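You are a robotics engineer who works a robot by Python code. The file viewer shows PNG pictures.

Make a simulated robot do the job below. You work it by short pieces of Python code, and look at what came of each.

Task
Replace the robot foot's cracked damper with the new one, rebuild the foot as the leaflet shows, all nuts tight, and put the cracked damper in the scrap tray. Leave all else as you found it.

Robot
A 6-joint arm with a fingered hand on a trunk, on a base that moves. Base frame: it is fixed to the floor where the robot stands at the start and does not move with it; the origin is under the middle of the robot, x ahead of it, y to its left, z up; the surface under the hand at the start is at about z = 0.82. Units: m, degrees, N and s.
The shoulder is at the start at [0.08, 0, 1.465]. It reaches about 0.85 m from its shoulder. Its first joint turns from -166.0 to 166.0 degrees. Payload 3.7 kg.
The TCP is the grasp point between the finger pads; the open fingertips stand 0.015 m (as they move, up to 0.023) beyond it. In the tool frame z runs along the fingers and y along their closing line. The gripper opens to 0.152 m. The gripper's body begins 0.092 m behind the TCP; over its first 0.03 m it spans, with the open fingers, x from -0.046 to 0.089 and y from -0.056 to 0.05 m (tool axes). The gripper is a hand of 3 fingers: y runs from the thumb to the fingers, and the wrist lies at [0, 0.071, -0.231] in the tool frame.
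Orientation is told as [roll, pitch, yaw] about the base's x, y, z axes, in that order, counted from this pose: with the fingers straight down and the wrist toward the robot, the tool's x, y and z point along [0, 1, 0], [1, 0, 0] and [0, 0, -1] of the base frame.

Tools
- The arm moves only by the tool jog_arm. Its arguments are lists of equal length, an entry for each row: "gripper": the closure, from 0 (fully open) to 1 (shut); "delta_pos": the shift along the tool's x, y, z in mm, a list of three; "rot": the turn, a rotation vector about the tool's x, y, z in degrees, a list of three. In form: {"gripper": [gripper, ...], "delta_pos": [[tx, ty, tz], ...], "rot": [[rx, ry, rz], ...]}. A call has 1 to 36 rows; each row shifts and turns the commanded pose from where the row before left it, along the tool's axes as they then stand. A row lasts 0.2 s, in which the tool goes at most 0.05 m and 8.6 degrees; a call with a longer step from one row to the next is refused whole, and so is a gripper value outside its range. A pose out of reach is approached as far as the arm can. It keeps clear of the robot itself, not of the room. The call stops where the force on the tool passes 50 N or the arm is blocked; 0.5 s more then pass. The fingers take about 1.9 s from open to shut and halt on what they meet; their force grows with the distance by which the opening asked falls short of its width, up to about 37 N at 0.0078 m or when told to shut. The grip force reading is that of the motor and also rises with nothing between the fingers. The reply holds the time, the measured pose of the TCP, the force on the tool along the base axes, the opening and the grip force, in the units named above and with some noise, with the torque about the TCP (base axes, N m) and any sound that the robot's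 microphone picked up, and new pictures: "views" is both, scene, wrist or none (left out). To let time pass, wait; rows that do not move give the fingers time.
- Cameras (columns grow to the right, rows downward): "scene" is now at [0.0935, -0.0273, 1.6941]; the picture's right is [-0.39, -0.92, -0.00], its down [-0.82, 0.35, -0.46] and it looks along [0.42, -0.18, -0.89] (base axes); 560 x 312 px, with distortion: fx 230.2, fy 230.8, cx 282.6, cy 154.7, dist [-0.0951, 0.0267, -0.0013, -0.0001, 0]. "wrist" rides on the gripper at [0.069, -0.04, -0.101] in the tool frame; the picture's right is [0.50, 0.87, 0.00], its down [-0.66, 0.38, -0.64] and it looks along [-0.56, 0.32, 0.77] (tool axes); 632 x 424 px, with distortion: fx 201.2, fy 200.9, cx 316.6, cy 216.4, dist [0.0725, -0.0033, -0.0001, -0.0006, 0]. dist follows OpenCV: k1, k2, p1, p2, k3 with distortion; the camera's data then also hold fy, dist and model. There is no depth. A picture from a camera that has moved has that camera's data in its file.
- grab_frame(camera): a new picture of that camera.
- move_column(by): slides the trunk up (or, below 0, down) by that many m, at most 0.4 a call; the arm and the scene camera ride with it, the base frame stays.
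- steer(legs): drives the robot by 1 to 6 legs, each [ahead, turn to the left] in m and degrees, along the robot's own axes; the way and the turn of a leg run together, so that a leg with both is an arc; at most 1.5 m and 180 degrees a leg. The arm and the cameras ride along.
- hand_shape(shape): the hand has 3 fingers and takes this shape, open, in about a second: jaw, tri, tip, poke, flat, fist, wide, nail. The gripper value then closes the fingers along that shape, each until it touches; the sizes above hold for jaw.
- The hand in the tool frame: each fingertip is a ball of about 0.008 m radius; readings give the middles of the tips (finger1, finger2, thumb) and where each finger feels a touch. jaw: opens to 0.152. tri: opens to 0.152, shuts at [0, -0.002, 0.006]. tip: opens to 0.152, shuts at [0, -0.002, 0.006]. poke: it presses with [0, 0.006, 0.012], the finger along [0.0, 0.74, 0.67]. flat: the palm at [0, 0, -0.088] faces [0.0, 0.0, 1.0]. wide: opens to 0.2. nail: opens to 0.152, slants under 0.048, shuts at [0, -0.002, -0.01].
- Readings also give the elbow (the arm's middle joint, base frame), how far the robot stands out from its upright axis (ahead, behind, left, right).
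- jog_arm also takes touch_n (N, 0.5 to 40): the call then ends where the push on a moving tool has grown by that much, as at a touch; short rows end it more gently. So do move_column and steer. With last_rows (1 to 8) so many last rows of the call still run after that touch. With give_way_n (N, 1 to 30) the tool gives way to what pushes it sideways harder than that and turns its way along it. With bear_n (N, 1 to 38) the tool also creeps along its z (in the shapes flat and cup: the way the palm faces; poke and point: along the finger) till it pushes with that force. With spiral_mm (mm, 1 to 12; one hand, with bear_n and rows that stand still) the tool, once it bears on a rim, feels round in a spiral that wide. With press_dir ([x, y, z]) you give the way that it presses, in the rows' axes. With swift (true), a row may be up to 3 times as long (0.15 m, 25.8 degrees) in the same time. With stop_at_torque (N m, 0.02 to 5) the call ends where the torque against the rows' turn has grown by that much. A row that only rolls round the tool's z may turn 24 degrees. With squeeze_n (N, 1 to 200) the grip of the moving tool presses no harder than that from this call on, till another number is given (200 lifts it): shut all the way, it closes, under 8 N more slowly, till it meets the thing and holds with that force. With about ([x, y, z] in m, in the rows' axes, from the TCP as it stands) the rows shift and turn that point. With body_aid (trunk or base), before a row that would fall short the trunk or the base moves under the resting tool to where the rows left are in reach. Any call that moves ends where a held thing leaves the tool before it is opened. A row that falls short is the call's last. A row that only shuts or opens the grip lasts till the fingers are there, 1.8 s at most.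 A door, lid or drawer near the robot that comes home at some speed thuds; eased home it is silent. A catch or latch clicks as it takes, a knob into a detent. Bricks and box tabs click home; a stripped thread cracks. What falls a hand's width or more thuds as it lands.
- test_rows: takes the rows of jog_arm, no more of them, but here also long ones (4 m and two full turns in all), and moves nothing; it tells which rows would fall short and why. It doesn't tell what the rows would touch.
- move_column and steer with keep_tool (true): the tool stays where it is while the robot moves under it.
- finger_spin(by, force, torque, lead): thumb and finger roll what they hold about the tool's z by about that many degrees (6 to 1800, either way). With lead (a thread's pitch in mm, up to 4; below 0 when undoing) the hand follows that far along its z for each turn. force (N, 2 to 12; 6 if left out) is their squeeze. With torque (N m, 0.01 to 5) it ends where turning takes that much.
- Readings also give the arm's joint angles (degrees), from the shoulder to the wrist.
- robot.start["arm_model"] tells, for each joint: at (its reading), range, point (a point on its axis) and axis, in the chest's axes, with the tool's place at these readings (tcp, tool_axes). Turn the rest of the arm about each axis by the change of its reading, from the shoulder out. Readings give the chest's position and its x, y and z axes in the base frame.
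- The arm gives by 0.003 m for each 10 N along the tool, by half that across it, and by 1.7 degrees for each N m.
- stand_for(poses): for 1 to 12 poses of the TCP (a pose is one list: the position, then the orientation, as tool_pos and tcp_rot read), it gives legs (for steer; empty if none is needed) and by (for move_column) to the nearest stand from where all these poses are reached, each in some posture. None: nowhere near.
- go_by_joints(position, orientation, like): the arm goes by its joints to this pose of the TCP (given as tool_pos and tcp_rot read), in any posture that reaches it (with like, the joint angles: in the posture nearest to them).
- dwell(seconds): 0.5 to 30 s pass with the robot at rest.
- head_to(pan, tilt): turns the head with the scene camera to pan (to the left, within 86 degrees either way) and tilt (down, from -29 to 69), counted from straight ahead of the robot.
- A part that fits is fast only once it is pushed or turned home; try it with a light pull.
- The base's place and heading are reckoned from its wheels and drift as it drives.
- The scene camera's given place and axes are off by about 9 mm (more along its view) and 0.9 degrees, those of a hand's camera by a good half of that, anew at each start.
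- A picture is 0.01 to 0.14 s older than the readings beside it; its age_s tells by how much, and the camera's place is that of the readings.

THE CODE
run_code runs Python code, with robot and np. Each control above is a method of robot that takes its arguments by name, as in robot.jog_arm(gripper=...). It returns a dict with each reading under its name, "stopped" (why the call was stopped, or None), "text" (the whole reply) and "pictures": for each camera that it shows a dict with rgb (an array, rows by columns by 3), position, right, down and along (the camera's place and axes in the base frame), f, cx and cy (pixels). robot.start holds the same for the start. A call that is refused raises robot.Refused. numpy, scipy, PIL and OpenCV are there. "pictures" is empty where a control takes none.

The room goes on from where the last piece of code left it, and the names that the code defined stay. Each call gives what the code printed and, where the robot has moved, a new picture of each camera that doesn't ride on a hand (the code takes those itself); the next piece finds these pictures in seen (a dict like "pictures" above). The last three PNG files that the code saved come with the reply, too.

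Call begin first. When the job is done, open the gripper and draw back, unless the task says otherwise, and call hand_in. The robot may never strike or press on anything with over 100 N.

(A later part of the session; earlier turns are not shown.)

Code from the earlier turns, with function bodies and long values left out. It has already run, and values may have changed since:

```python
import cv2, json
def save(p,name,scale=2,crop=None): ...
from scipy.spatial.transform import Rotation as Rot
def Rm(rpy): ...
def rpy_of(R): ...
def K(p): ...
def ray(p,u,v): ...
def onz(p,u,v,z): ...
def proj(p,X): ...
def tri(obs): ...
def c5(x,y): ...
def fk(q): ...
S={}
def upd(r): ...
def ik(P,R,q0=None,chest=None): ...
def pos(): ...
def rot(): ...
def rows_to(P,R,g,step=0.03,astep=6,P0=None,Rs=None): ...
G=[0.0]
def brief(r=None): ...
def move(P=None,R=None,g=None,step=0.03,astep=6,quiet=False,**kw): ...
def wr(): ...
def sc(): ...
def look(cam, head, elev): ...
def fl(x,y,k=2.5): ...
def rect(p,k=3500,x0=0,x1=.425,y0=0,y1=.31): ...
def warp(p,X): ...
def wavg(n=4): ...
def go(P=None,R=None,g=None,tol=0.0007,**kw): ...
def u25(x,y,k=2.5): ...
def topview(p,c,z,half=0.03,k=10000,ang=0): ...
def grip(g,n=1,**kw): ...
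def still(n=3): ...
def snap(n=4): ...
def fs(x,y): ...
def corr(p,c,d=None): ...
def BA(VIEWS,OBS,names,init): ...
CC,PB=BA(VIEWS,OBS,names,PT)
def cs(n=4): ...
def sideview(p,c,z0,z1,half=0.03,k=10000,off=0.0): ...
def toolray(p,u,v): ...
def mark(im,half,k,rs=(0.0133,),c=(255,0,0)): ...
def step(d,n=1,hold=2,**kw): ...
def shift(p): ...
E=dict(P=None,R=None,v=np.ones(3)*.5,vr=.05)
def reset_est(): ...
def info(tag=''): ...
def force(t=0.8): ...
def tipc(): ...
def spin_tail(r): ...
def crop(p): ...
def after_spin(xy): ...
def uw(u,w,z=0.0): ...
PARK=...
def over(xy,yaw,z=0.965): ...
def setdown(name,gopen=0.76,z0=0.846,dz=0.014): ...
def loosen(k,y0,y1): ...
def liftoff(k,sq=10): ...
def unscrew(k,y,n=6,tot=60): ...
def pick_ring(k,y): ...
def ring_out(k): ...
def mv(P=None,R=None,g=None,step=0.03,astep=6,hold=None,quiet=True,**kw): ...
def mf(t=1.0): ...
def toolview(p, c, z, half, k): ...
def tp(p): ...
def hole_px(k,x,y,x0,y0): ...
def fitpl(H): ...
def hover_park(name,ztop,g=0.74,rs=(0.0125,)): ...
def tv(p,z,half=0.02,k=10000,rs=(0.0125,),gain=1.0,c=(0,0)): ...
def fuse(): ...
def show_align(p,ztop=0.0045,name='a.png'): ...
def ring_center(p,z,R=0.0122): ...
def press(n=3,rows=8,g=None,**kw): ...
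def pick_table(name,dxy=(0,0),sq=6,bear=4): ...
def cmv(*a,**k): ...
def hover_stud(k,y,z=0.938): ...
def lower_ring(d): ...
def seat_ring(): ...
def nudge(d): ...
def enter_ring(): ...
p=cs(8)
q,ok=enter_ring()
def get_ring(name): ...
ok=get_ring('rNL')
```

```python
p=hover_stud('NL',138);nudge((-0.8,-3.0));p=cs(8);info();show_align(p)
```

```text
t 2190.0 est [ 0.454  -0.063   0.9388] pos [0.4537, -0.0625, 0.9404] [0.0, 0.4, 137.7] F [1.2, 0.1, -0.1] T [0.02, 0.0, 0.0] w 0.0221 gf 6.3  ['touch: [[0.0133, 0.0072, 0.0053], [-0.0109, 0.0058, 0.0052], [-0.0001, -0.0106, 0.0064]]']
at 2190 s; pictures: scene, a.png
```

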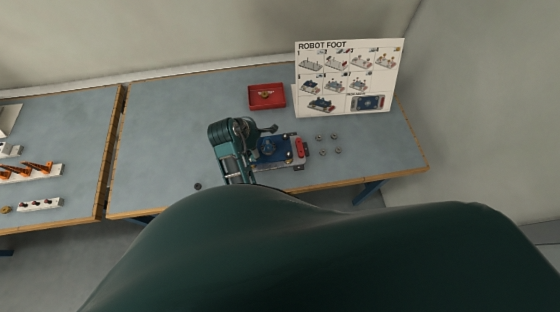

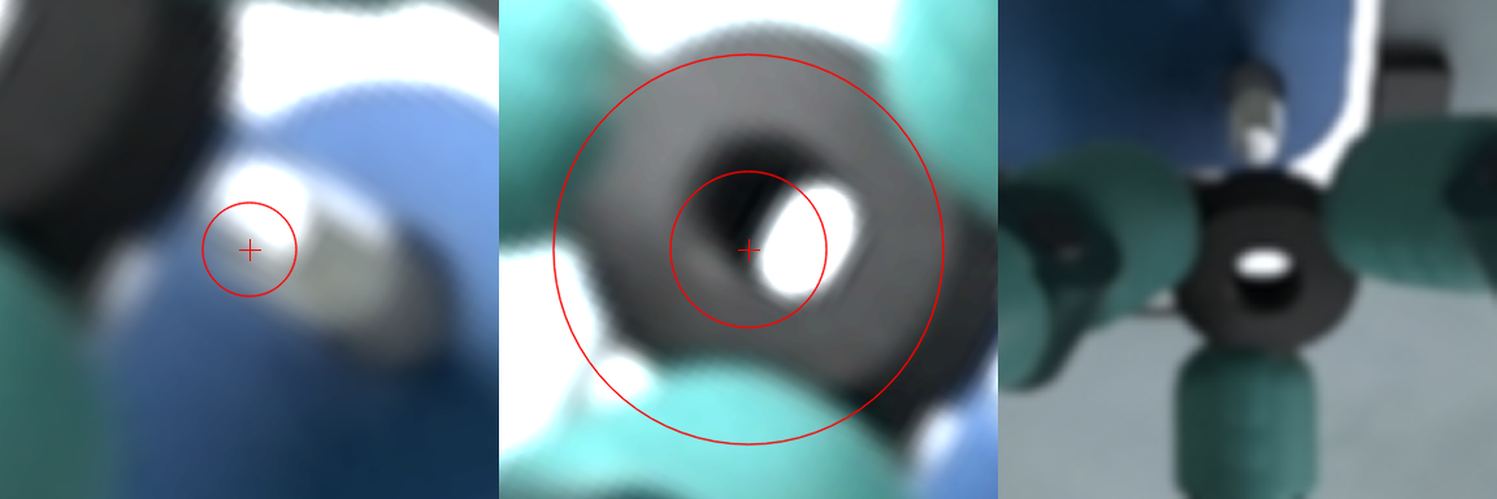

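```python
def enter_ring():
    q=lower_ring((0,0))
    if S['stopped']:
        mv([*E['P'][:2],0.900],step=0.0007,touch_n=3);info();q=cs(6)
    return q,E['P'][2]<0.903
q,ok=enter_ring()
if ok:
    save(np.hstack([q['rgb'][130:260,250:385],seat_ring()]),'b.png',3)
    ok=get_ring('rFL');print(ok)
else: save(q['rgb'][130:260,250:385],'b.png',4)
```

```text
t 2196.1 est [ 0.4539 -0.0631  0.907 ] pos [0.4525, -0.0633, 0.907] [0.0, 0.4, 137.7] F [0.5, 2.2, 2.0] T [0.05, -0.02, 0.0] w 0.0206 gf 5.9 stopped in row 11: the force on the tool changed by as much as was asked; the commanded pose now lies on the row's line, as far along as the tool got ['touch: [[0.0132, 0.0069, 0.0056], [-0.0114, 0.006, 0.0062], [0.0001, -0.0114, 0.0062]]']
 t 2196.1 est [ 0.4539 -0.0631  0.907 ] pos [0.4525, -0.0633, 0.907] [0.0, 0.4, 137.7] F [0.5, 2.2, 2.0] T [0.05, -0.02, 0.0] w 0.0206 gf 5.9 stopped in row 11: the force on the tool changed by as much as was asked; the commanded pose now lies on the row's line, as far along as the tool got ['touch: [[0.0132, 0.0069, 0.0056], [-0.0114, 0.006, 0.0062], [0.0001, -0.0114, 0.0062]]']
 t 2197.7 est [ 0.4539 -0.0631  0.9059] pos [0.454, -0.0641, 0.9059] [-0.1, 0.3, 137.7] F [0.5, 1.0, -0.3] T [0.01, -0.01, -0.03] w 0.0219 gf 6.5 stopped in row 5: the force on the tool changed by as much as was asked; the commanded pose now lies on the row's line, as far along as the tool got ['touch: [[0.013, 0.0071, 0.0067], [-0.0112, 0.0066, 0.0071], [-0.0006, -0.0097, 0.0066]]']
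 t 2197.7 est [ 0.4539 -0.0631  0.9059] pos [0.454, -0.0641, 0.9059] [-0.1, 0.3, 137.7] F [0.5, 1.0, -0.3] T [0.01, -0.01, -0.03] w 0.0219 gf 6.5 stopped in row 5: the force on the tool changed by as much as was asked; the commanded pose now lies on the row's line, as far along as the tool got ['touch: [[0.013, 0.0071, 0.0067], [-0.0112, 0.0066, 0.0071], [-0.0006, -0.0097, 0.0066]]']
at 2198 s; pictures: scene, b.png
```

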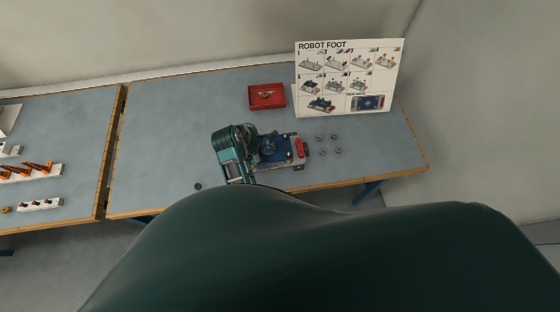

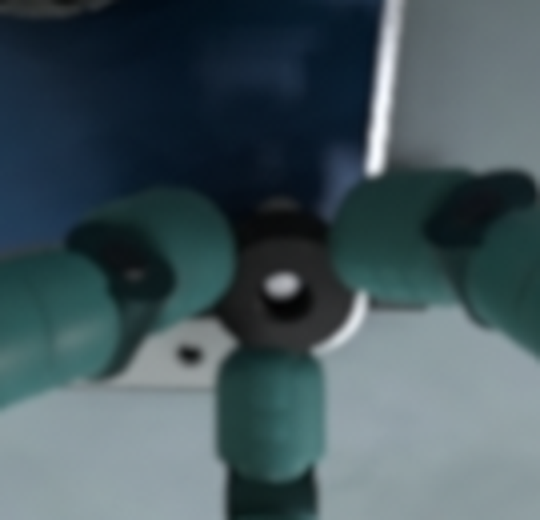

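```python
mv(E['P']+[0.0001,0.0007,0]);print(mf(0.6))
mv([*E['P'][:2],0.899],step=0.0007,touch_n=3);info();q=cs(6)
if E['P'][2]<0.902:
    save(np.hstack([q['rgb'][130:260,250:385],seat_ring()]),'b.png',3)
    ok=get_ring('rFL');print(ok)
else: save(q['rgb'][130:260,250:385],'b.png',4)
```

```text
[ 0.36 -0.25 -0.33]
 t 2202.3 est [ 0.454  -0.0627  0.899 ] pos [0.454, -0.0635, 0.8991] [0.0, 0.4, 137.7] F [1.7, 2.4, 0.1] T [0.02, -0.01, -0.02] w 0.0217 gf 5.8  ['touch: [[0.0129, 0.0069, 0.006], [-0.01, 0.0061, 0.0066], [-0.0003, -0.0095, 0.0053]]']
 t 2205.6 est [ 0.454  -0.0627  0.8908] pos [0.4521, -0.0608, 0.8908] [0.0, 0.4, 137.7] F [-0.3, -0.3, 0.0] T [0.01, 0.05, 0.0] w 0.0224 gf 5.9 stopped in row 14: the force on the tool changed by as much as was asked; the commanded pose now lies on the row's line, as far along as the tool got ['touch: [[0.0131, 0.0086, 0.0069], [-0.0114, 0.0062, 0.005], [0.0, -0.0099, 0.0063]]']
 t 2205.6 est [ 0.454  -0.0627  0.8908] pos [0.4521, -0.0608, 0.8908] [0.0, 0.4, 137.7] F [-0.3, -0.3, 0.0] T [0.01, 0.05, 0.0] w 0.0224 gf 5.9 stopped in row 14: the force on the tool changed by as much as was asked; the commanded pose now lies on the row's line, as far along as the tool got ['touch: [[0.0131, 0.0086, 0.0069], [-0.0114, 0.0062, 0.005], [0.0, -0.0099, 0.0063]]']
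[-0.2  0.6]
 t 2223.0 est [0.4509 0.1559 0.8362] pos [0.4508, 0.1549, 0.8362] [-0.1, -0.2, 135.0] F [1.2, 0.6, 2.0] T [0.02, 0.05, 0.01] w 0.0405 gf 0.0 stopped in row 8: the force on the tool changed by as much as was asked; the commanded pose now lies on the row's line, as far along as the tool got ['touch: [[0.0234, 0.0116, 0.0159], -, -]']
press t 2225.2 est [0.4509 0.1559 0.8359] pos [0.4509, 0.1549, 0.8359] [-0.1, -0.2, 135.0] F [-0.1, -0.3, 3.2] T [-0.03, 0.08, -0.01] w 0.0408 gf 0.1  ['touch: [[0.0233, 0.0128, 0.0152], -, -]']
shut t 2227.3 est [0.4509 0.1559 0.8366] pos [0.4517, 0.1549, 0.8364] [0.0, 0.3, 135.0] F [-1.0, -0.6, 2.4] T [-0.04, 0.06, -0.02] w 0.0196 gf 6.0  ['touch: [[0.0144, 0.0078, 0.0096], [-0.0104, 0.0066, 0.0059], [0.0003, -0.0097, 0.006]]']
held t 2232.8 est [0.451  0.1559 0.8479] pos [0.4517, 0.1558, 0.8469] [-0.1, 0.3, 135.0] F [-0.2, -0.1, -0.5] T [-0.01, 0.0, 0.02] w 0.0196 gf 5.9  ['touch: [[0.0131, 0.0067, 0.0055], [-0.0107, 0.0054, 0.0069], [0.0002, -0.0101, 0.0055]]']
[(0.0211, 5.7, np.float64(18.4)), (0.0202, 6.6, np.float64(18.4)), (0.0203, 5.9, np.float64(18.7))]
True
at 2249 s; pictures: scene, b.png, c.png
```

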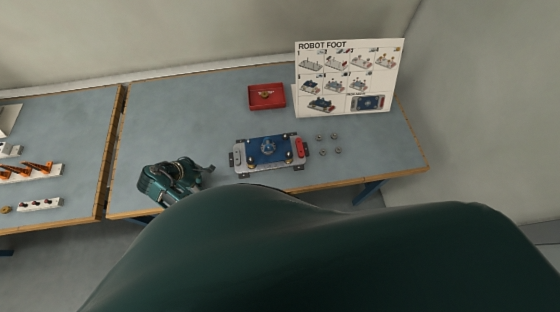

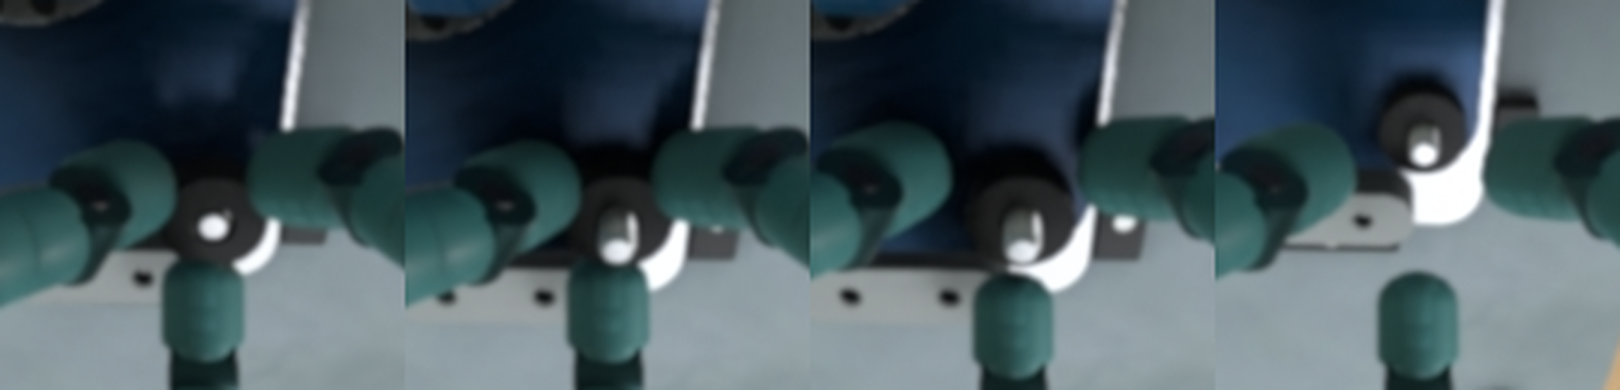

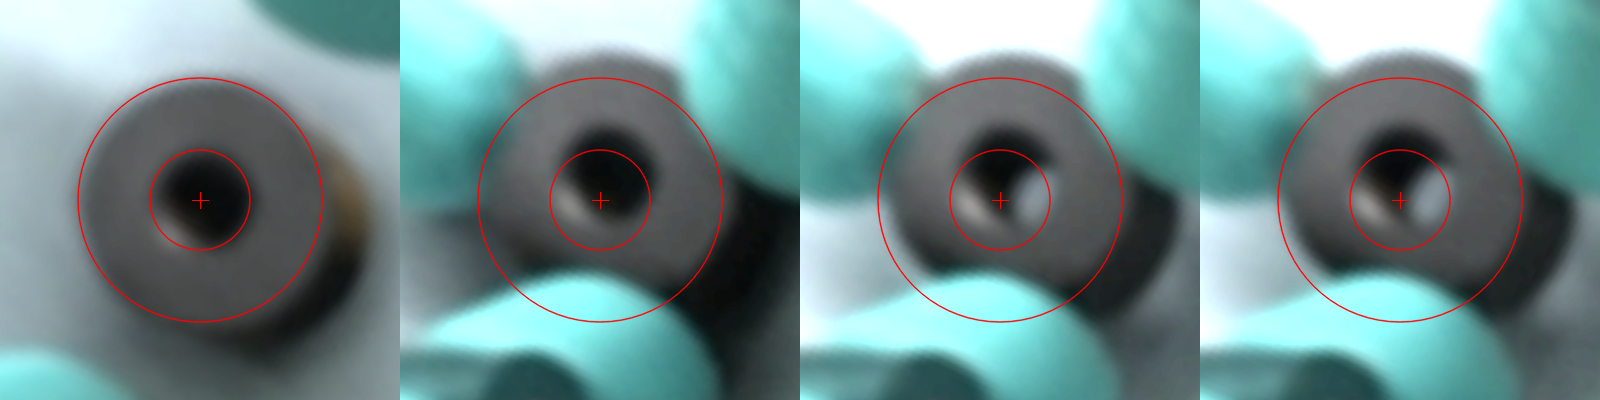

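```python
p=hover_stud('FL',110);nudge((-0.8,-2.4));p=cs(8);info();show_align(p)
```

```text
t 2259.6 est [ 0.5266 -0.0822  0.9374] pos [0.5267, -0.0822, 0.9367] [0.0, -0.2, 109.9] F [-0.1, -0.1, -0.1] T [0.01, -0.02, -0.01] w 0.0203 gf 6.5  ['touch: [[0.0134, 0.0067, 0.0053], [-0.0106, 0.0064, 0.006], [0.0005, -0.0094, 0.0056]]']
at 2260 s; pictures: scene, a.png
```

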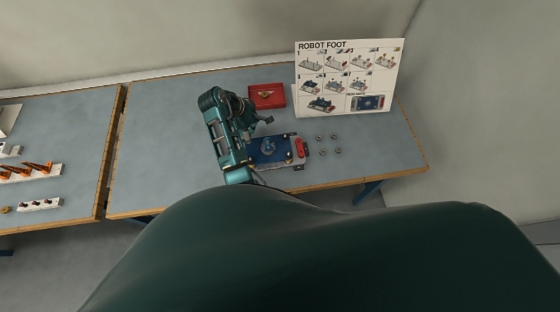

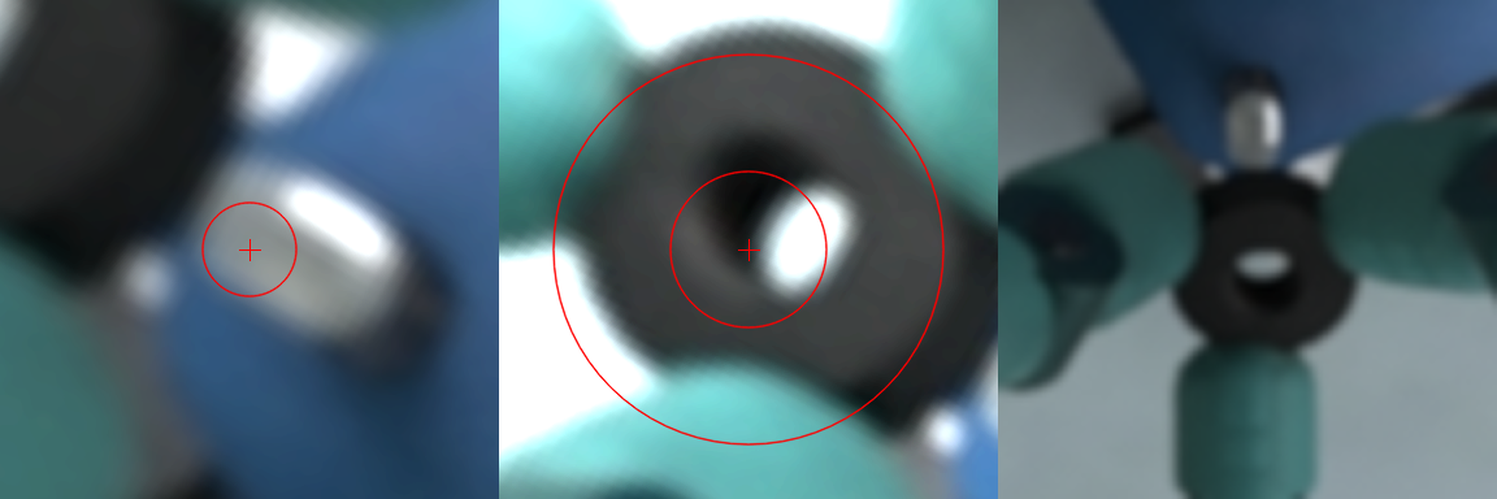

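```python
nudge((-0.6,0));q,ok=enter_ring()
if ok:
    save(np.hstack([q['rgb'][130:260,250:385],seat_ring()]),'b.png',3)
    p=hover_park('nNR',0.8345);save(tv(p,E['P'][2]-0.8345,rs=(0.0045,0.0131),gain=1.5),'a.png',1.5)
else: save(q['rgb'][130:260,250:385],'b.png',4)
```

```text
t 2267.8 est [ 0.5269 -0.0818  0.9019] pos [0.5268, -0.081, 0.9015] [0.0, -0.2, 109.9] F [-0.5, -0.8, 0.1] T [0.03, 0.01, 0.0] w 0.0202 gf 6.1  ['touch: [[0.0131, 0.0067, 0.0067], [-0.0109, 0.0061, 0.0063], [0.0001, -0.0101, 0.0065]]']
 t 2271.7 est [ 0.5269 -0.0818  0.8888] pos [0.5283, -0.0823, 0.8888] [0.0, -0.2, 109.9] F [0.1, 0.2, 0.4] T [0.01, 0.0, 0.01] w 0.0202 gf 6.1 stopped in row 17: the force on the tool changed by as much as was asked; the commanded pose now lies on the row's line, as far along as the tool got ['touch: [[0.0128, 0.0069, 0.0069], [-0.0111, 0.0051, 0.0067], [0.0004, -0.0097, 0.0062]]']
 t 2271.7 est [ 0.5269 -0.0818  0.8888] pos [0.5283, -0.0823, 0.8888] [0.0, -0.2, 109.9] F [0.1, 0.2, 0.4] T [0.01, 0.0, 0.01] w 0.0202 gf 6.1 stopped in row 17: the force on the tool changed by as much as was asked; the commanded pose now lies on the row's line, as far along as the tool got ['touch: [[0.0128, 0.0069, 0.0069], [-0.0111, 0.0051, 0.0067], [0.0004, -0.0097, 0.0062]]']
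at 2284 s; pictures: scene, b.png, a.png
```

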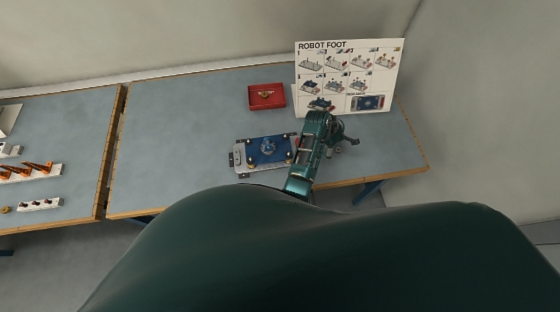

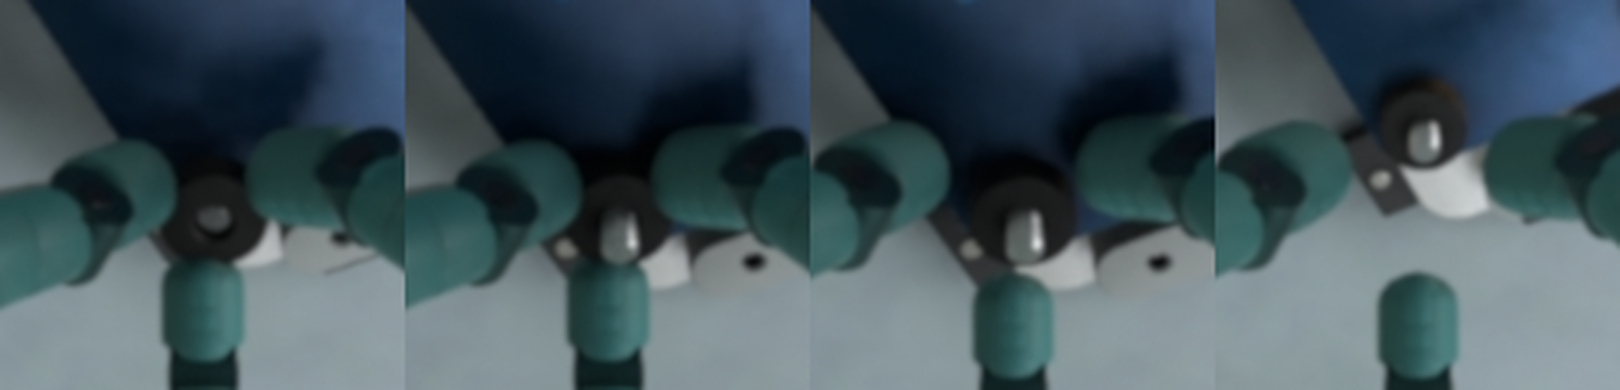

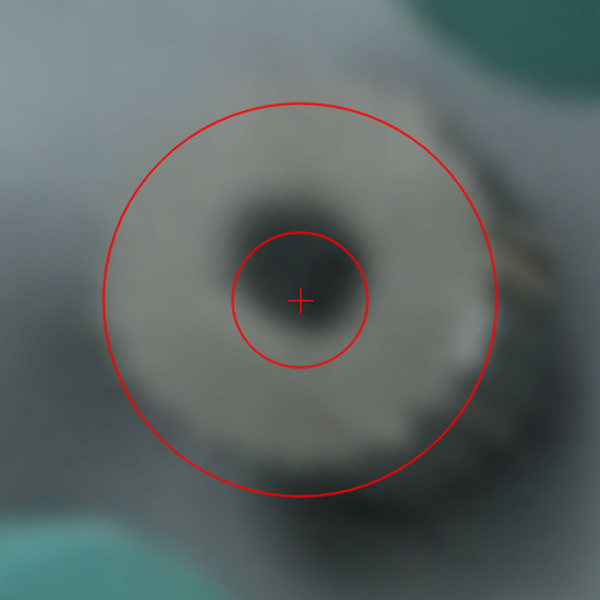

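```python
def hole_center(p,z):
    im=toolview(p,(0,0),z,0.012,10000).astype(np.float32).mean(2);im=cv2.GaussianBlur(im,(0,0),20)
    y,x=np.unravel_index(np.argmin(im[50:190,50:190]),(140,140));return np.array([x+50-119.5,119.5-(y+50)])/10
def get_nut(name,p=None):
    if p is None: p=hover_park(name,0.8345)
    c=hole_center(p,E['P'][2]-0.8345)+[-0.3,-0.3];print(c);assert np.abs(c).max()<5
    im0=tv(p,E['P'][2]-0.8345,rs=(0.0045,0.0131),gain=1.5,c=c/1000)
    y=PARK[name][1];xy=E['P'][:2]+(E['R']@np.r_[c/1000,0])[:2]
    cmv([*xy,0.853],y,step=0.004);cmv([*xy,0.840],y,step=0.003,touch_n=4)
    mv([*xy,0.8362],y,step=0.001,touch_n=3)
    grip(1.0,1,squeeze_n=7);grip(1.0,3);grip(1.0,2,squeeze_n=10);info('shut');a=cs()
    cmv(E['P']+[0,0,0.012],step=0.003);ws=[]
    for i in range(2):
        cmv(E['P']+[0,0,0.012],step=0.012);cmv(E['P']+[0,0,-0.012],step=0.012);upd(robot.dwell(seconds=2));ws.append((S['width'],S['grasp_force'],round(float(tipc()[1]),1)))
    print(ws);b=cs(6)
    save(np.hstack([im0]+[tv(x,0.0015,rs=(0.0045,0.0131),gain=1.5) for x in(a,b)]),'c.png',1)
    return np.mean([x[2] for x in ws])>18.3 and S['grasp_force']>3
def show_nut(p):
    print('nut hole',hole_center(p,0.0015))
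    save(np.hstack([tv(p,E['P'][2]-0.895,0.016,12000,rs=(0.003,),gain=1.4),tv(p,0.0015,0.016,12000,rs=(0.0045,0.0131),gain=1.4),cv2.resize(p['rgb'][150:246,270:366],(384,384),interpolation=cv2.INTER_CUBIC)]),'a.png',1.3)
if get_nut('nNR',p):
    p=hover_stud('NR',115,0.942);info();show_nut(p)
```

```text
[0.05 1.75]
shut t 2291.4 est [ 0.3976 -0.3349  0.8361] pos [0.3982, -0.3343, 0.8352] [0.1, 0.0, 100.1] F [0.2, -0.4, -0.6] T [-0.03, 0.01, 0.03] w 0.0218 gf 10.2  ['touch: [[0.0119, 0.0073, 0.0059], [-0.011, 0.0061, 0.0062], [0.0002, -0.0125, 0.0063]]']
[(0.0219, 10.3, 18.9), (0.0219, 9.7, 18.9)]
 t 2311.4 est [ 0.4178 -0.1971  0.9421] pos [0.4162, -0.197, 0.9424] [0.0, 0.0, 114.8] F [0.0, -0.1, -0.7] T [0.02, -0.04, 0.0] w 0.0221 gf 10.3  ['touch: [[0.0126, 0.0078, 0.0056], [-0.0119, 0.0059, 0.0059], [-0.0005, -0.012, 0.0058]]']
nut hole [-0.95  1.65]
at 2311 s; pictures: scene, c.png, a.png
```

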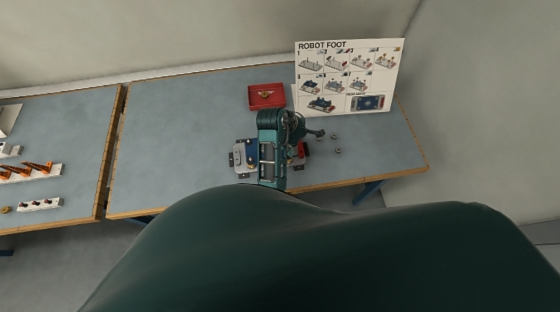

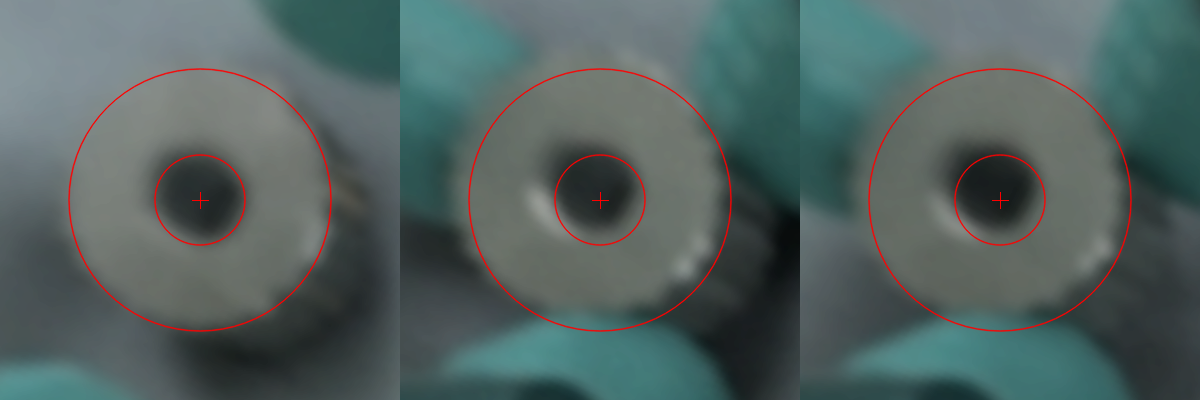

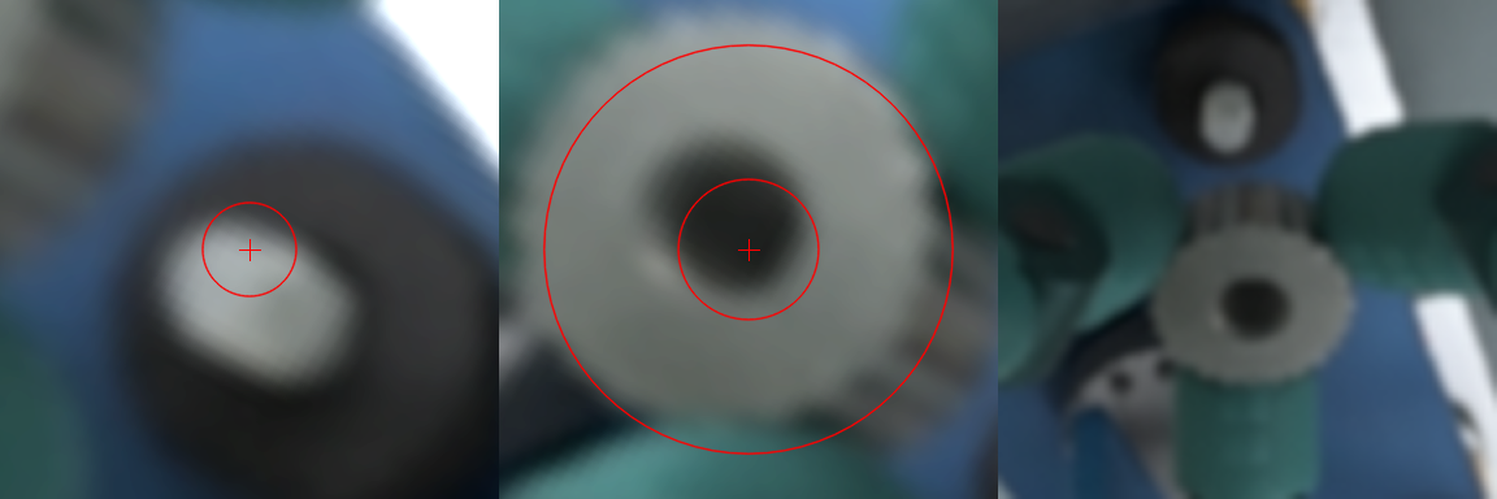

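```python
nudge((-0.7,-2.8));p=cs(8);info();show_nut(p)
```

```text
t 2312.7 est [ 0.4197 -0.1994  0.9423] pos [0.4198, -0.1996, 0.943] [0.0, 0.0, 114.8] F [0.3, -0.2, 0.4] T [0.01, -0.01, 0.04] w 0.0221 gf 10.0  ['touch: [[0.0124, 0.0073, 0.0058], [-0.0112, 0.0059, 0.0069], [0.0002, -0.0122, 0.0065]]']
nut hole [-0.95  1.65]
at 2313 s; pictures: scene, a.png
```

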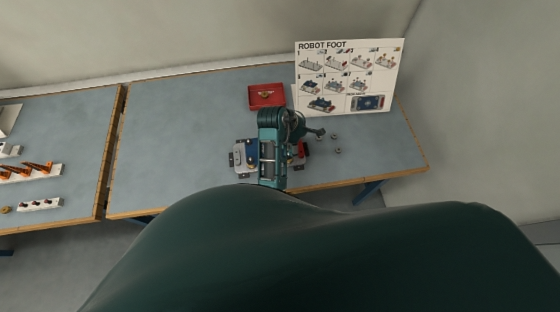

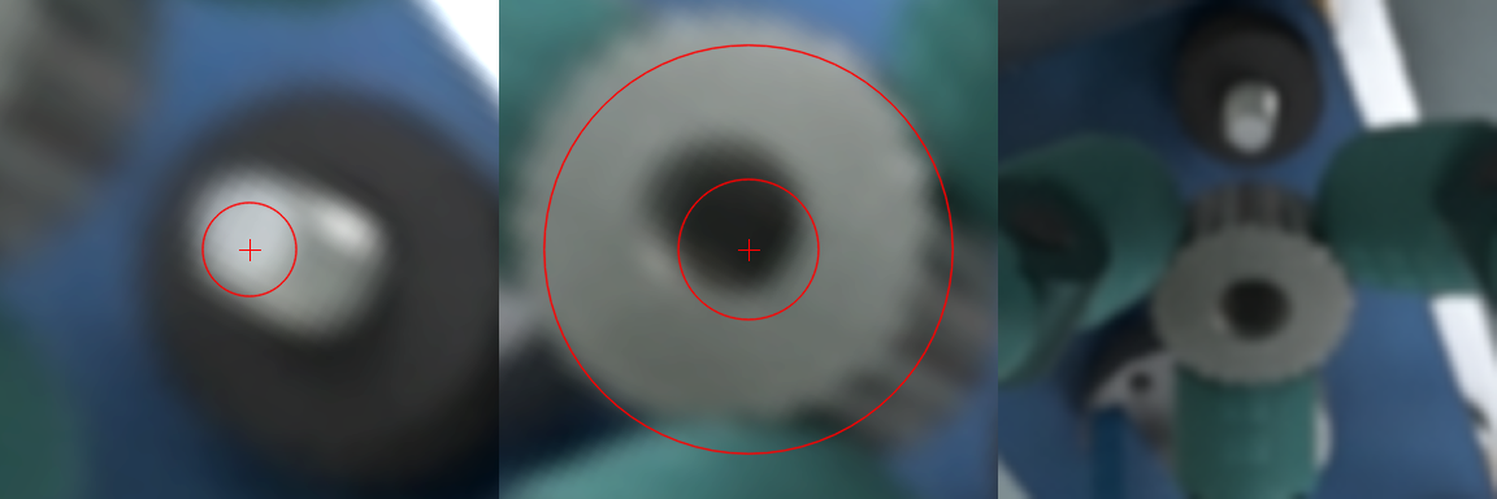

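```python
nudge((0.4,0))
cmv([*E['P'][:2],0.925],step=0.004);cmv([*E['P'][:2],0.915],step=0.003)
mv([*E['P'][:2],0.900],step=0.0007,touch_n=3);print(mf(0.6));q=cs(6)
press(3,10);info();print(mf(0.8));q2=cs(6)
save(np.hstack([x['rgb'][130:260,250:385] for x in(q,q2)]),'a.png',5)
```

```text
t 2321.0 est [ 0.4194 -0.1994  0.9079] pos [0.4182, -0.2, 0.9079] [0.0, 0.0, 114.8] F [0.7, 1.5, 1.5] T [0.02, -0.02, 0.0] w 0.0232 gf 10.2 stopped in row 16: the force on the tool changed by as much as was asked; the commanded pose now lies on the row's line, as far along as the tool got ['touch: [[0.0125, 0.0068, 0.0051], [-0.0118, 0.005, 0.0062], [0.0003, -0.013, 0.0042]]']
[0.41 1.36 0.56]
 t 2324.1 est [ 0.4194 -0.1994  0.9075] pos [0.418, -0.2003, 0.9075] [-0.1, 0.0, 114.8] F [1.4, 2.6, 3.9] T [0.05, -0.03, -0.02] w 0.0232 gf 10.0  ['touch: [[0.0119, 0.0068, 0.0046], [-0.011, 0.0061, 0.0062], [-0.0001, -0.0128, 0.0049]]']
[0.65 1.76 2.47]
at 2325 s; pictures: scene, a.png
```

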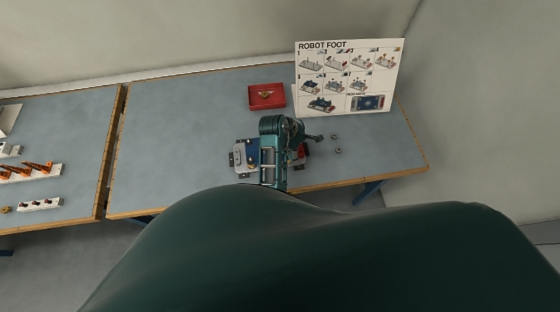

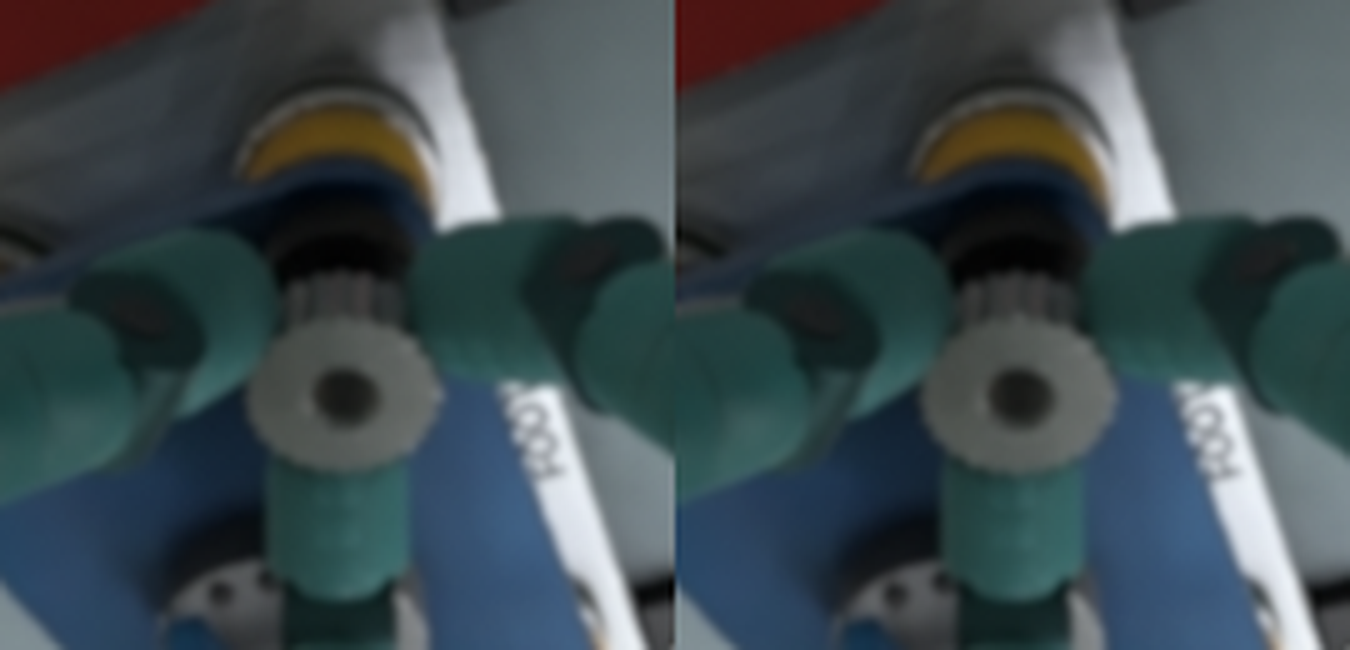

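```python
def relax(n=3,bear=3):
    for i in range(n):
        f=mf(0.8);print('  F',f,S['tool_pos'])
        if np.hypot(*f[:2])<0.8: break
        d=np.clip(f[:2]*0.35,-0.8,0.8)
        step([d[0],d[1],0]);E['P'][:2]+=d/1000;press(bear,6)
relax(4);print(mf(0.8),S['tool_pos']);q=cs(6);print(hole_center(q,0.0015),tipc())
save(q['rgb'][130:260,250:385],'a.png',5)
```

```text
F [1.14 2.21 2.72] [0.418, -0.2003, 0.9075]
  F [0.65 2.5  3.26] [0.42, -0.1983, 0.9037]
  F [-0.04  0.79  2.87] [0.4202, -0.1979, 0.9035]
[0.26 0.46 2.65] [0.4202, -0.1979, 0.9035]
[-1.35  1.95] (array([1.2626, 0.813 ]), np.float64(18.75552391756384), np.float64(5.633333333333333))
at 2334 s; pictures: scene, a.png
```

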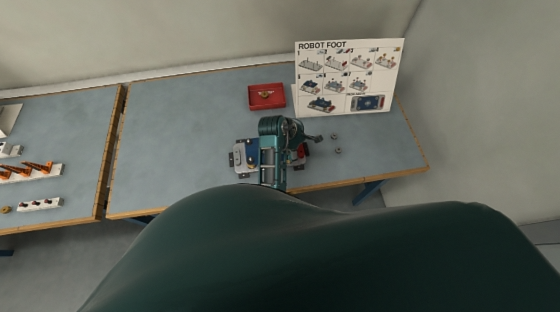

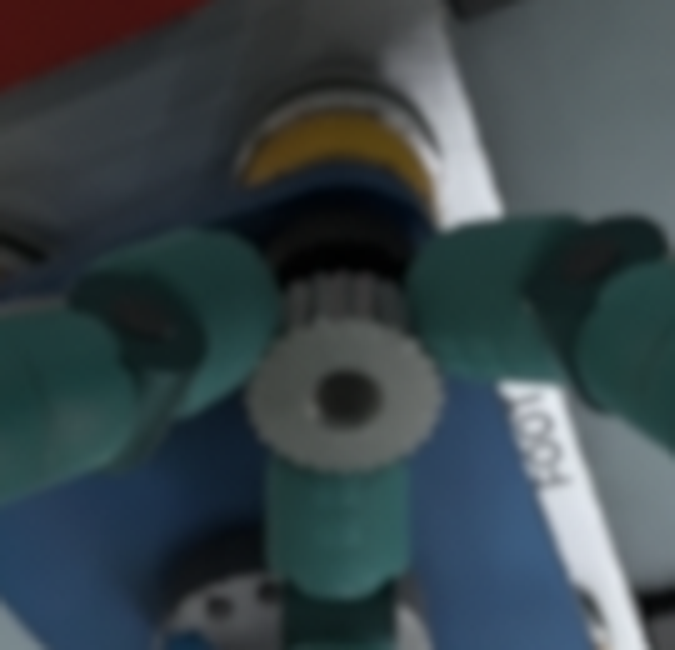

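```python
def turn(deg,per=3.0,about=(0,0,0),hold=2,**kw):
    # deg>0: clockwise from above (tighten)
    n=int(np.ceil(abs(deg)/per))
    r=upd(robot.jog_arm(gripper=[G[0]]*(n+hold),delta_pos=[[0,0,0]]*(n+hold),rot=[[0,0,deg/n]]*n+[[0,0,0]]*hold,about=list(about),**kw))
    R1=E['R']@Rot.from_rotvec([0,0,np.radians(deg)]).as_matrix();a_=np.array(about)
    E['P']=E['P']+E['R']@a_-R1@a_;E['R']=R1
    if 'bear_n' in kw: E['P'][2]=pos()[2]
    if r['stopped']: reset_est()
    return r
AB=(-0.0008,0.0011,0)
turn(-20,about=AB,bear_n=3);info()
for i in range(3):
    turn(25,about=AB,bear_n=3);info()
q=cs(6)
z0=E['P'][2];mv(E['P']+[0,0,0.004],step=0.0005,touch_n=5);print(mf(0.8));info();q2=cs(6)
save(np.hstack([x['rgb'][130:260,250:385] for x in(q,q2)]),'a.png',5)
```

```text
t 2336.0 est [ 0.4205 -0.1979  0.9032] pos [0.4211, -0.1962, 0.9032] [0.2, -0.1, 134.6] F [1.6, 0.6, 1.5] T [0.0, 0.02, -0.18] w 0.0226 gf 9.7  ['touch: [[0.0133, 0.0081, 0.0067], [-0.0101, 0.0065, 0.0042], [0.0015, -0.0118, 0.0063]]']
 t 2338.7 est [ 0.42   -0.1978  0.9028] pos [0.4215, -0.1968, 0.9028] [0.1, -0.3, 109.8] F [1.3, -0.2, 1.6] T [0.03, -0.02, 0.04] w 0.0228 gf 9.8  ['touch: [[0.0138, 0.0079, 0.0062], [-0.0099, 0.007, 0.0054], [0.0011, -0.0131, 0.0066]]']
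 t 2341.4 est [ 0.4194 -0.1976  0.9039] pos [0.4199, -0.1983, 0.9039] [-0.1, 0.0, 85.0] F [1.4, -1.4, 2.2] T [-0.04, -0.04, 0.03] w 0.0234 gf 10.1  ['touch: [[0.0133, 0.0069, 0.0047], [-0.0098, 0.0068, 0.0067], [0.0005, -0.0129, 0.0058]]']
 t 2344.1 est [ 0.4191 -0.1971  0.9017] pos [0.4189, -0.1992, 0.9017] [-0.1, 0.3, 60.1] F [2.1, -3.1, -0.4] T [0.02, -0.03, 0.02] w 0.0226 gf 9.9  ['touch: [[0.0133, 0.007, 0.0066], [-0.0097, 0.007, 0.0062], [0.0, -0.0127, 0.0062]]']
 t 2346.4 est [ 0.4191 -0.1971  0.9022] pos [0.4192, -0.1992, 0.9022] [0.1, -0.1, 60.0] F [-1.2, -2.7, -2.8] T [-0.02, -0.05, 0.0] w 0.0227 gf 10.0 stopped in row 9: the force on the tool changed by as much as was asked; the commanded pose now lies on the row's line, as far along as the tool got ['touch: [[0.0129, 0.0068, 0.0062], [-0.0097, 0.0067, 0.0059], [0.0006, -0.0125, 0.0057]]']
[-0.31 -3.94 -2.53]
 t 2347.2 est [ 0.4191 -0.1971  0.9022] pos [0.419, -0.1989, 0.9022] [-0.2, -0.1, 60.0] F [-0.7, -5.1, -2.5] T [-0.02, -0.02, -0.01] w 0.0225 gf 9.8  ['touch: [[0.0129, 0.0063, 0.005], [-0.0105, 0.0071, 0.0061], [-0.0002, -0.0129, 0.006]]']
at 2347 s; pictures: scene, a.png
```

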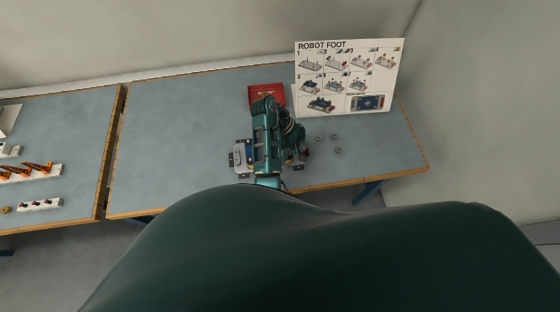

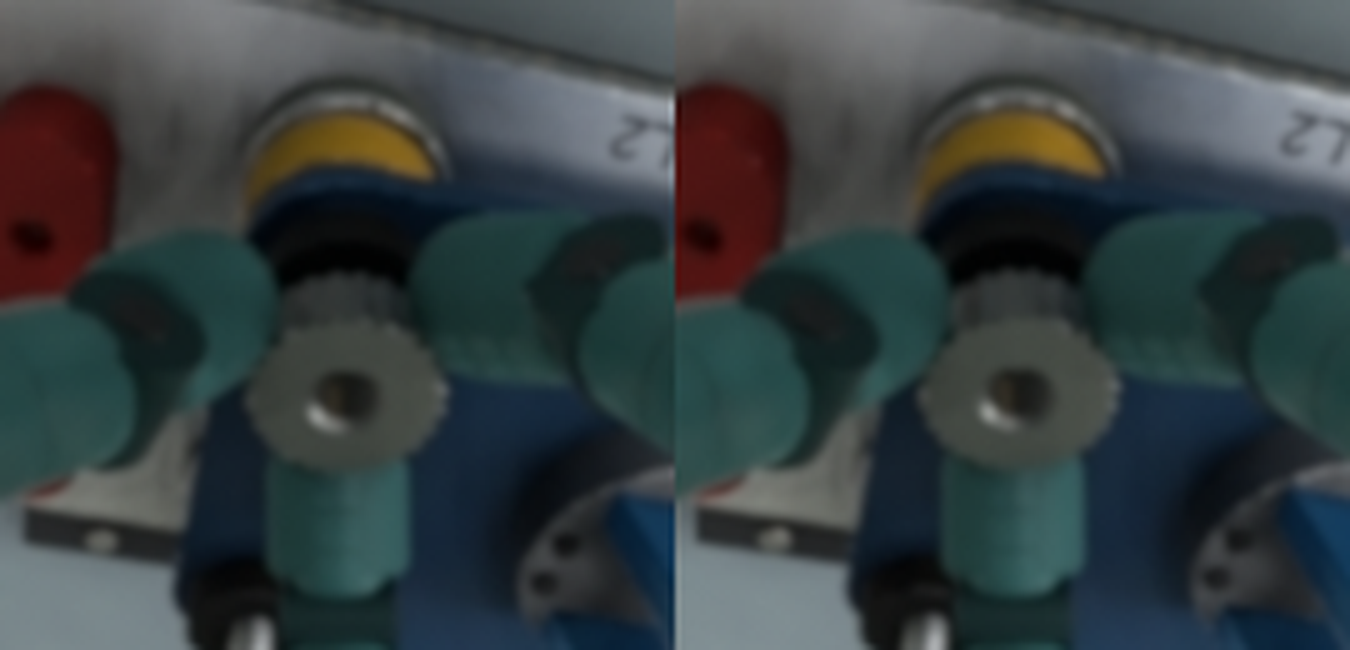

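```python
def tq(n=3):
    T=[]
    for i in range(n): upd(robot.dwell(seconds=0.5));T.append(S['ft_torque'][2])
    return round(float(np.mean(T)),3)
YR={'NR':(135,65),'FR':(138,66),'NL':(155,83),'FL':(150,78)}
TURN={}
def stroke(k,z,sq=10,per=6,lim=0.15):
    y1,y0=YR[k];xy=PB[k][:2]
    grip(0.775);cmv([*xy,z],y1,astep=8,hold=4)
    grip(1.0,1,squeeze_n=sq);grip(1.0,2)
    yb=S['tcp_rot'][2];Tb=S['ft_torque'][2]
    r=mv([*xy,z-(y1-y0)/360*0.00125],y0,astep=per,hold=2,stop_at_torque=lim)
    d=yb-S['tcp_rot'][2];TURN[k]+=d
    T=tq(2)
    print(k,'turned',round(TURN[k]),'T',T,'F',S['force'],'z',S['tool_pos'][2],'w',S['width'],'STOP' if r['stopped'] else '',[l for l in S['text'].split('\n') if l.startswith('heard')])
    return T,r['stopped']
mv(E['P']+[0,0,-0.0005]);TURN['NR']=75
ims=[]
for i in range(6):
    T,st=stroke('NR',0.9055-TURN['NR']/360*0.00125);ims.append(crop(cs(3)))
    if st or T>0.1: break
save(np.hstack(ims),'a.png',3)
```

```text
NR turned 145 T 0.02 F [2.7, -1.3, -0.2] z 0.905 w 0.0246  []
NR turned 215 T 0.01 F [0.8, 0.3, 2.9] z 0.9063 w 0.0232  []
NR turned 285 T 0.035 F [4.1, -1.7, 0.0] z 0.9031 w 0.0239  []
NR turned 355 T 0.05 F [1.7, -1.5, -1.7] z 0.9034 w 0.0212  []
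NR turned 425 T 0.005 F [2.5, -1.3, -0.5] z 0.9042 w 0.0199  []
NR turned 495 T 0.015 F [0.6, 0.3, 0.2] z 0.9049 w 0.0214  []
at 2411 s; pictures: scene, a.png
```

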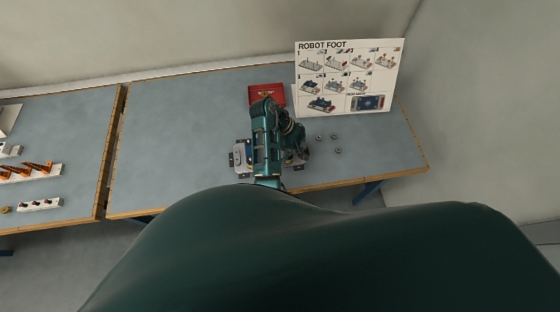

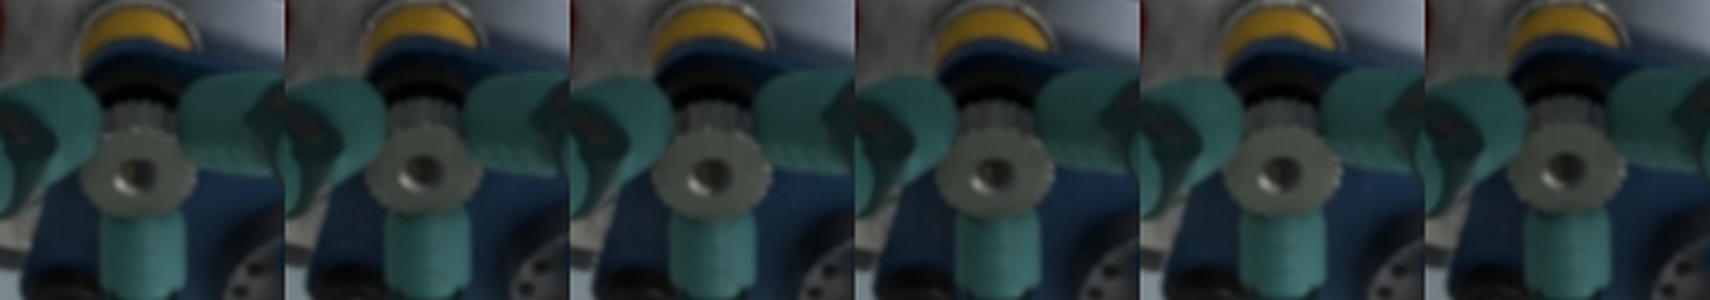

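```python
ims=[]
for i in range(17):
    T,st=stroke('NR',max(0.8995,0.9048-TURN['NR']/360*0.00125));ims.append(crop(cs(3)))
    if st or T>0.09: break
save(np.hstack(ims[::-1][::3][::-1]),'a.png',3)
```

```text
NR turned 565 T 0.035 F [-1.5, -2.8, -0.1] z 0.903 w 0.0219  []
NR turned 635 T 0.02 F [3.2, 0.8, 0.0] z 0.9033 w 0.0228  []
NR turned 705 T 0.005 F [1.9, -0.2, -0.1] z 0.9036 w 0.0231  []
NR turned 776 T 0.025 F [3.0, -0.3, -1.1] z 0.9045 w 0.022  []
NR turned 845 T 0.015 F [1.5, -3.0, -0.3] z 0.9032 w 0.0215  []
NR turned 915 T 0.015 F [-0.9, 0.1, 0.6] z 0.9024 w 0.0231  []
NR turned 985 T 0.015 F [0.9, -1.0, -0.2] z 0.9046 w 0.0243  []
NR turned 1055 T 0.01 F [2.1, -1.2, 1.6] z 0.903 w 0.0231  []
NR turned 1125 T 0.0 F [0.5, -0.5, -1.1] z 0.9028 w 0.0224  []
NR turned 1195 T 0.02 F [2.8, -0.2, -0.5] z 0.9025 w 0.0234  []
NR turned 1264 T 0.015 F [2.0, -0.6, 0.3] z 0.9014 w 0.0236  []
NR turned 1334 T 0.06 F [2.5, -4.0, 0.1] z 0.9021 w 0.0208  []
NR turned 1404 T 0.15 F [1.0, -1.3, -1.8] z 0.9028 w 0.0235  []
at 2554 s; pictures: scene, a.png
```

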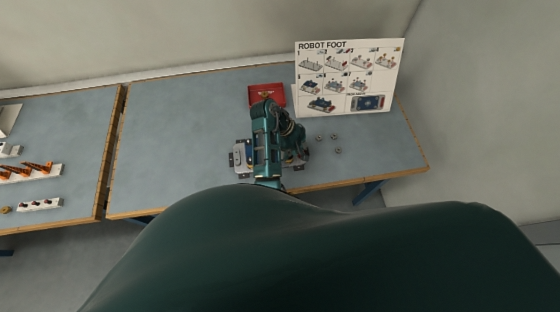

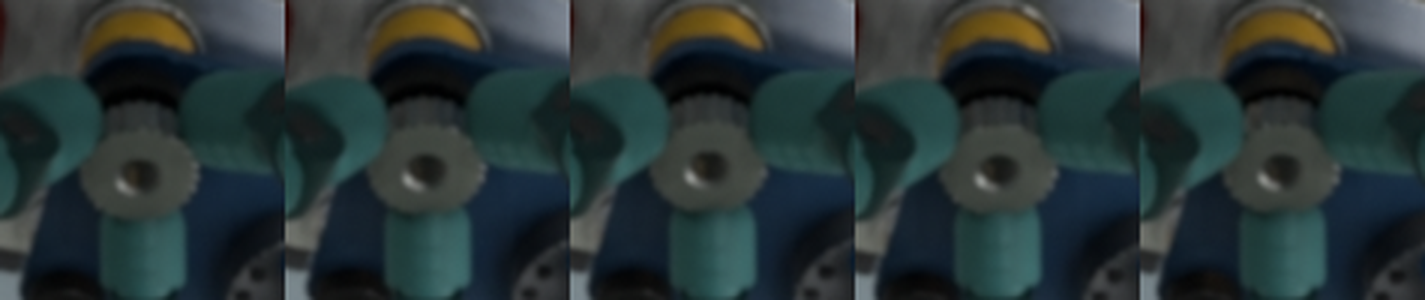

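```python
def leave():
    grip(0.76);grip(0.76,2);cmv([*E['P'][:2],0.935],step=0.006)
leave()
if get_nut('nFL'):
    cmv([*E['P'][:2],0.96],step=0.008);cmv([*PB['FL'][:2],0.96],125,step=0.015,astep=3,hold=5)
    p=hover_stud('FL',125,0.942);info();show_nut(p)
```

```text
est reset [ 0.7698 -1.8925  5.9   ]
est reset [-1.1302  3.5075 -3.5   ]
[-0.45  2.85]
shut t 2575.1 est [ 0.445  -0.4125  0.836 ] pos [0.4444, -0.4126, 0.8349] [0.0, 0.1, 100.2] F [0.1, -1.0, -0.1] T [-0.03, -0.01, -0.02] w 0.0197 gf 7.5  ['touch: [[0.0132, 0.0069, 0.0061], [-0.0099, 0.0062, 0.0052], [-0.0006, -0.0145, 0.0076]]']
[(0.0204, 7.0, 19.0), (0.0197, 7.1, 18.9)]
 t 2601.5 est [ 0.5251 -0.0798  0.942 ] pos [0.525, -0.0801, 0.9419] [0.1, 0.0, 124.9] F [-1.4, -1.0, -0.6] T [-0.02, -0.03, 0.0] w 0.0199 gf 6.6  ['touch: [[0.0121, 0.0064, 0.0059], [-0.0108, 0.0053, 0.0065], [-0.0001, -0.0125, 0.0058]]']
nut hole [-0.55  1.35]
at 2601 s; pictures: scene, c.png, a.png
```

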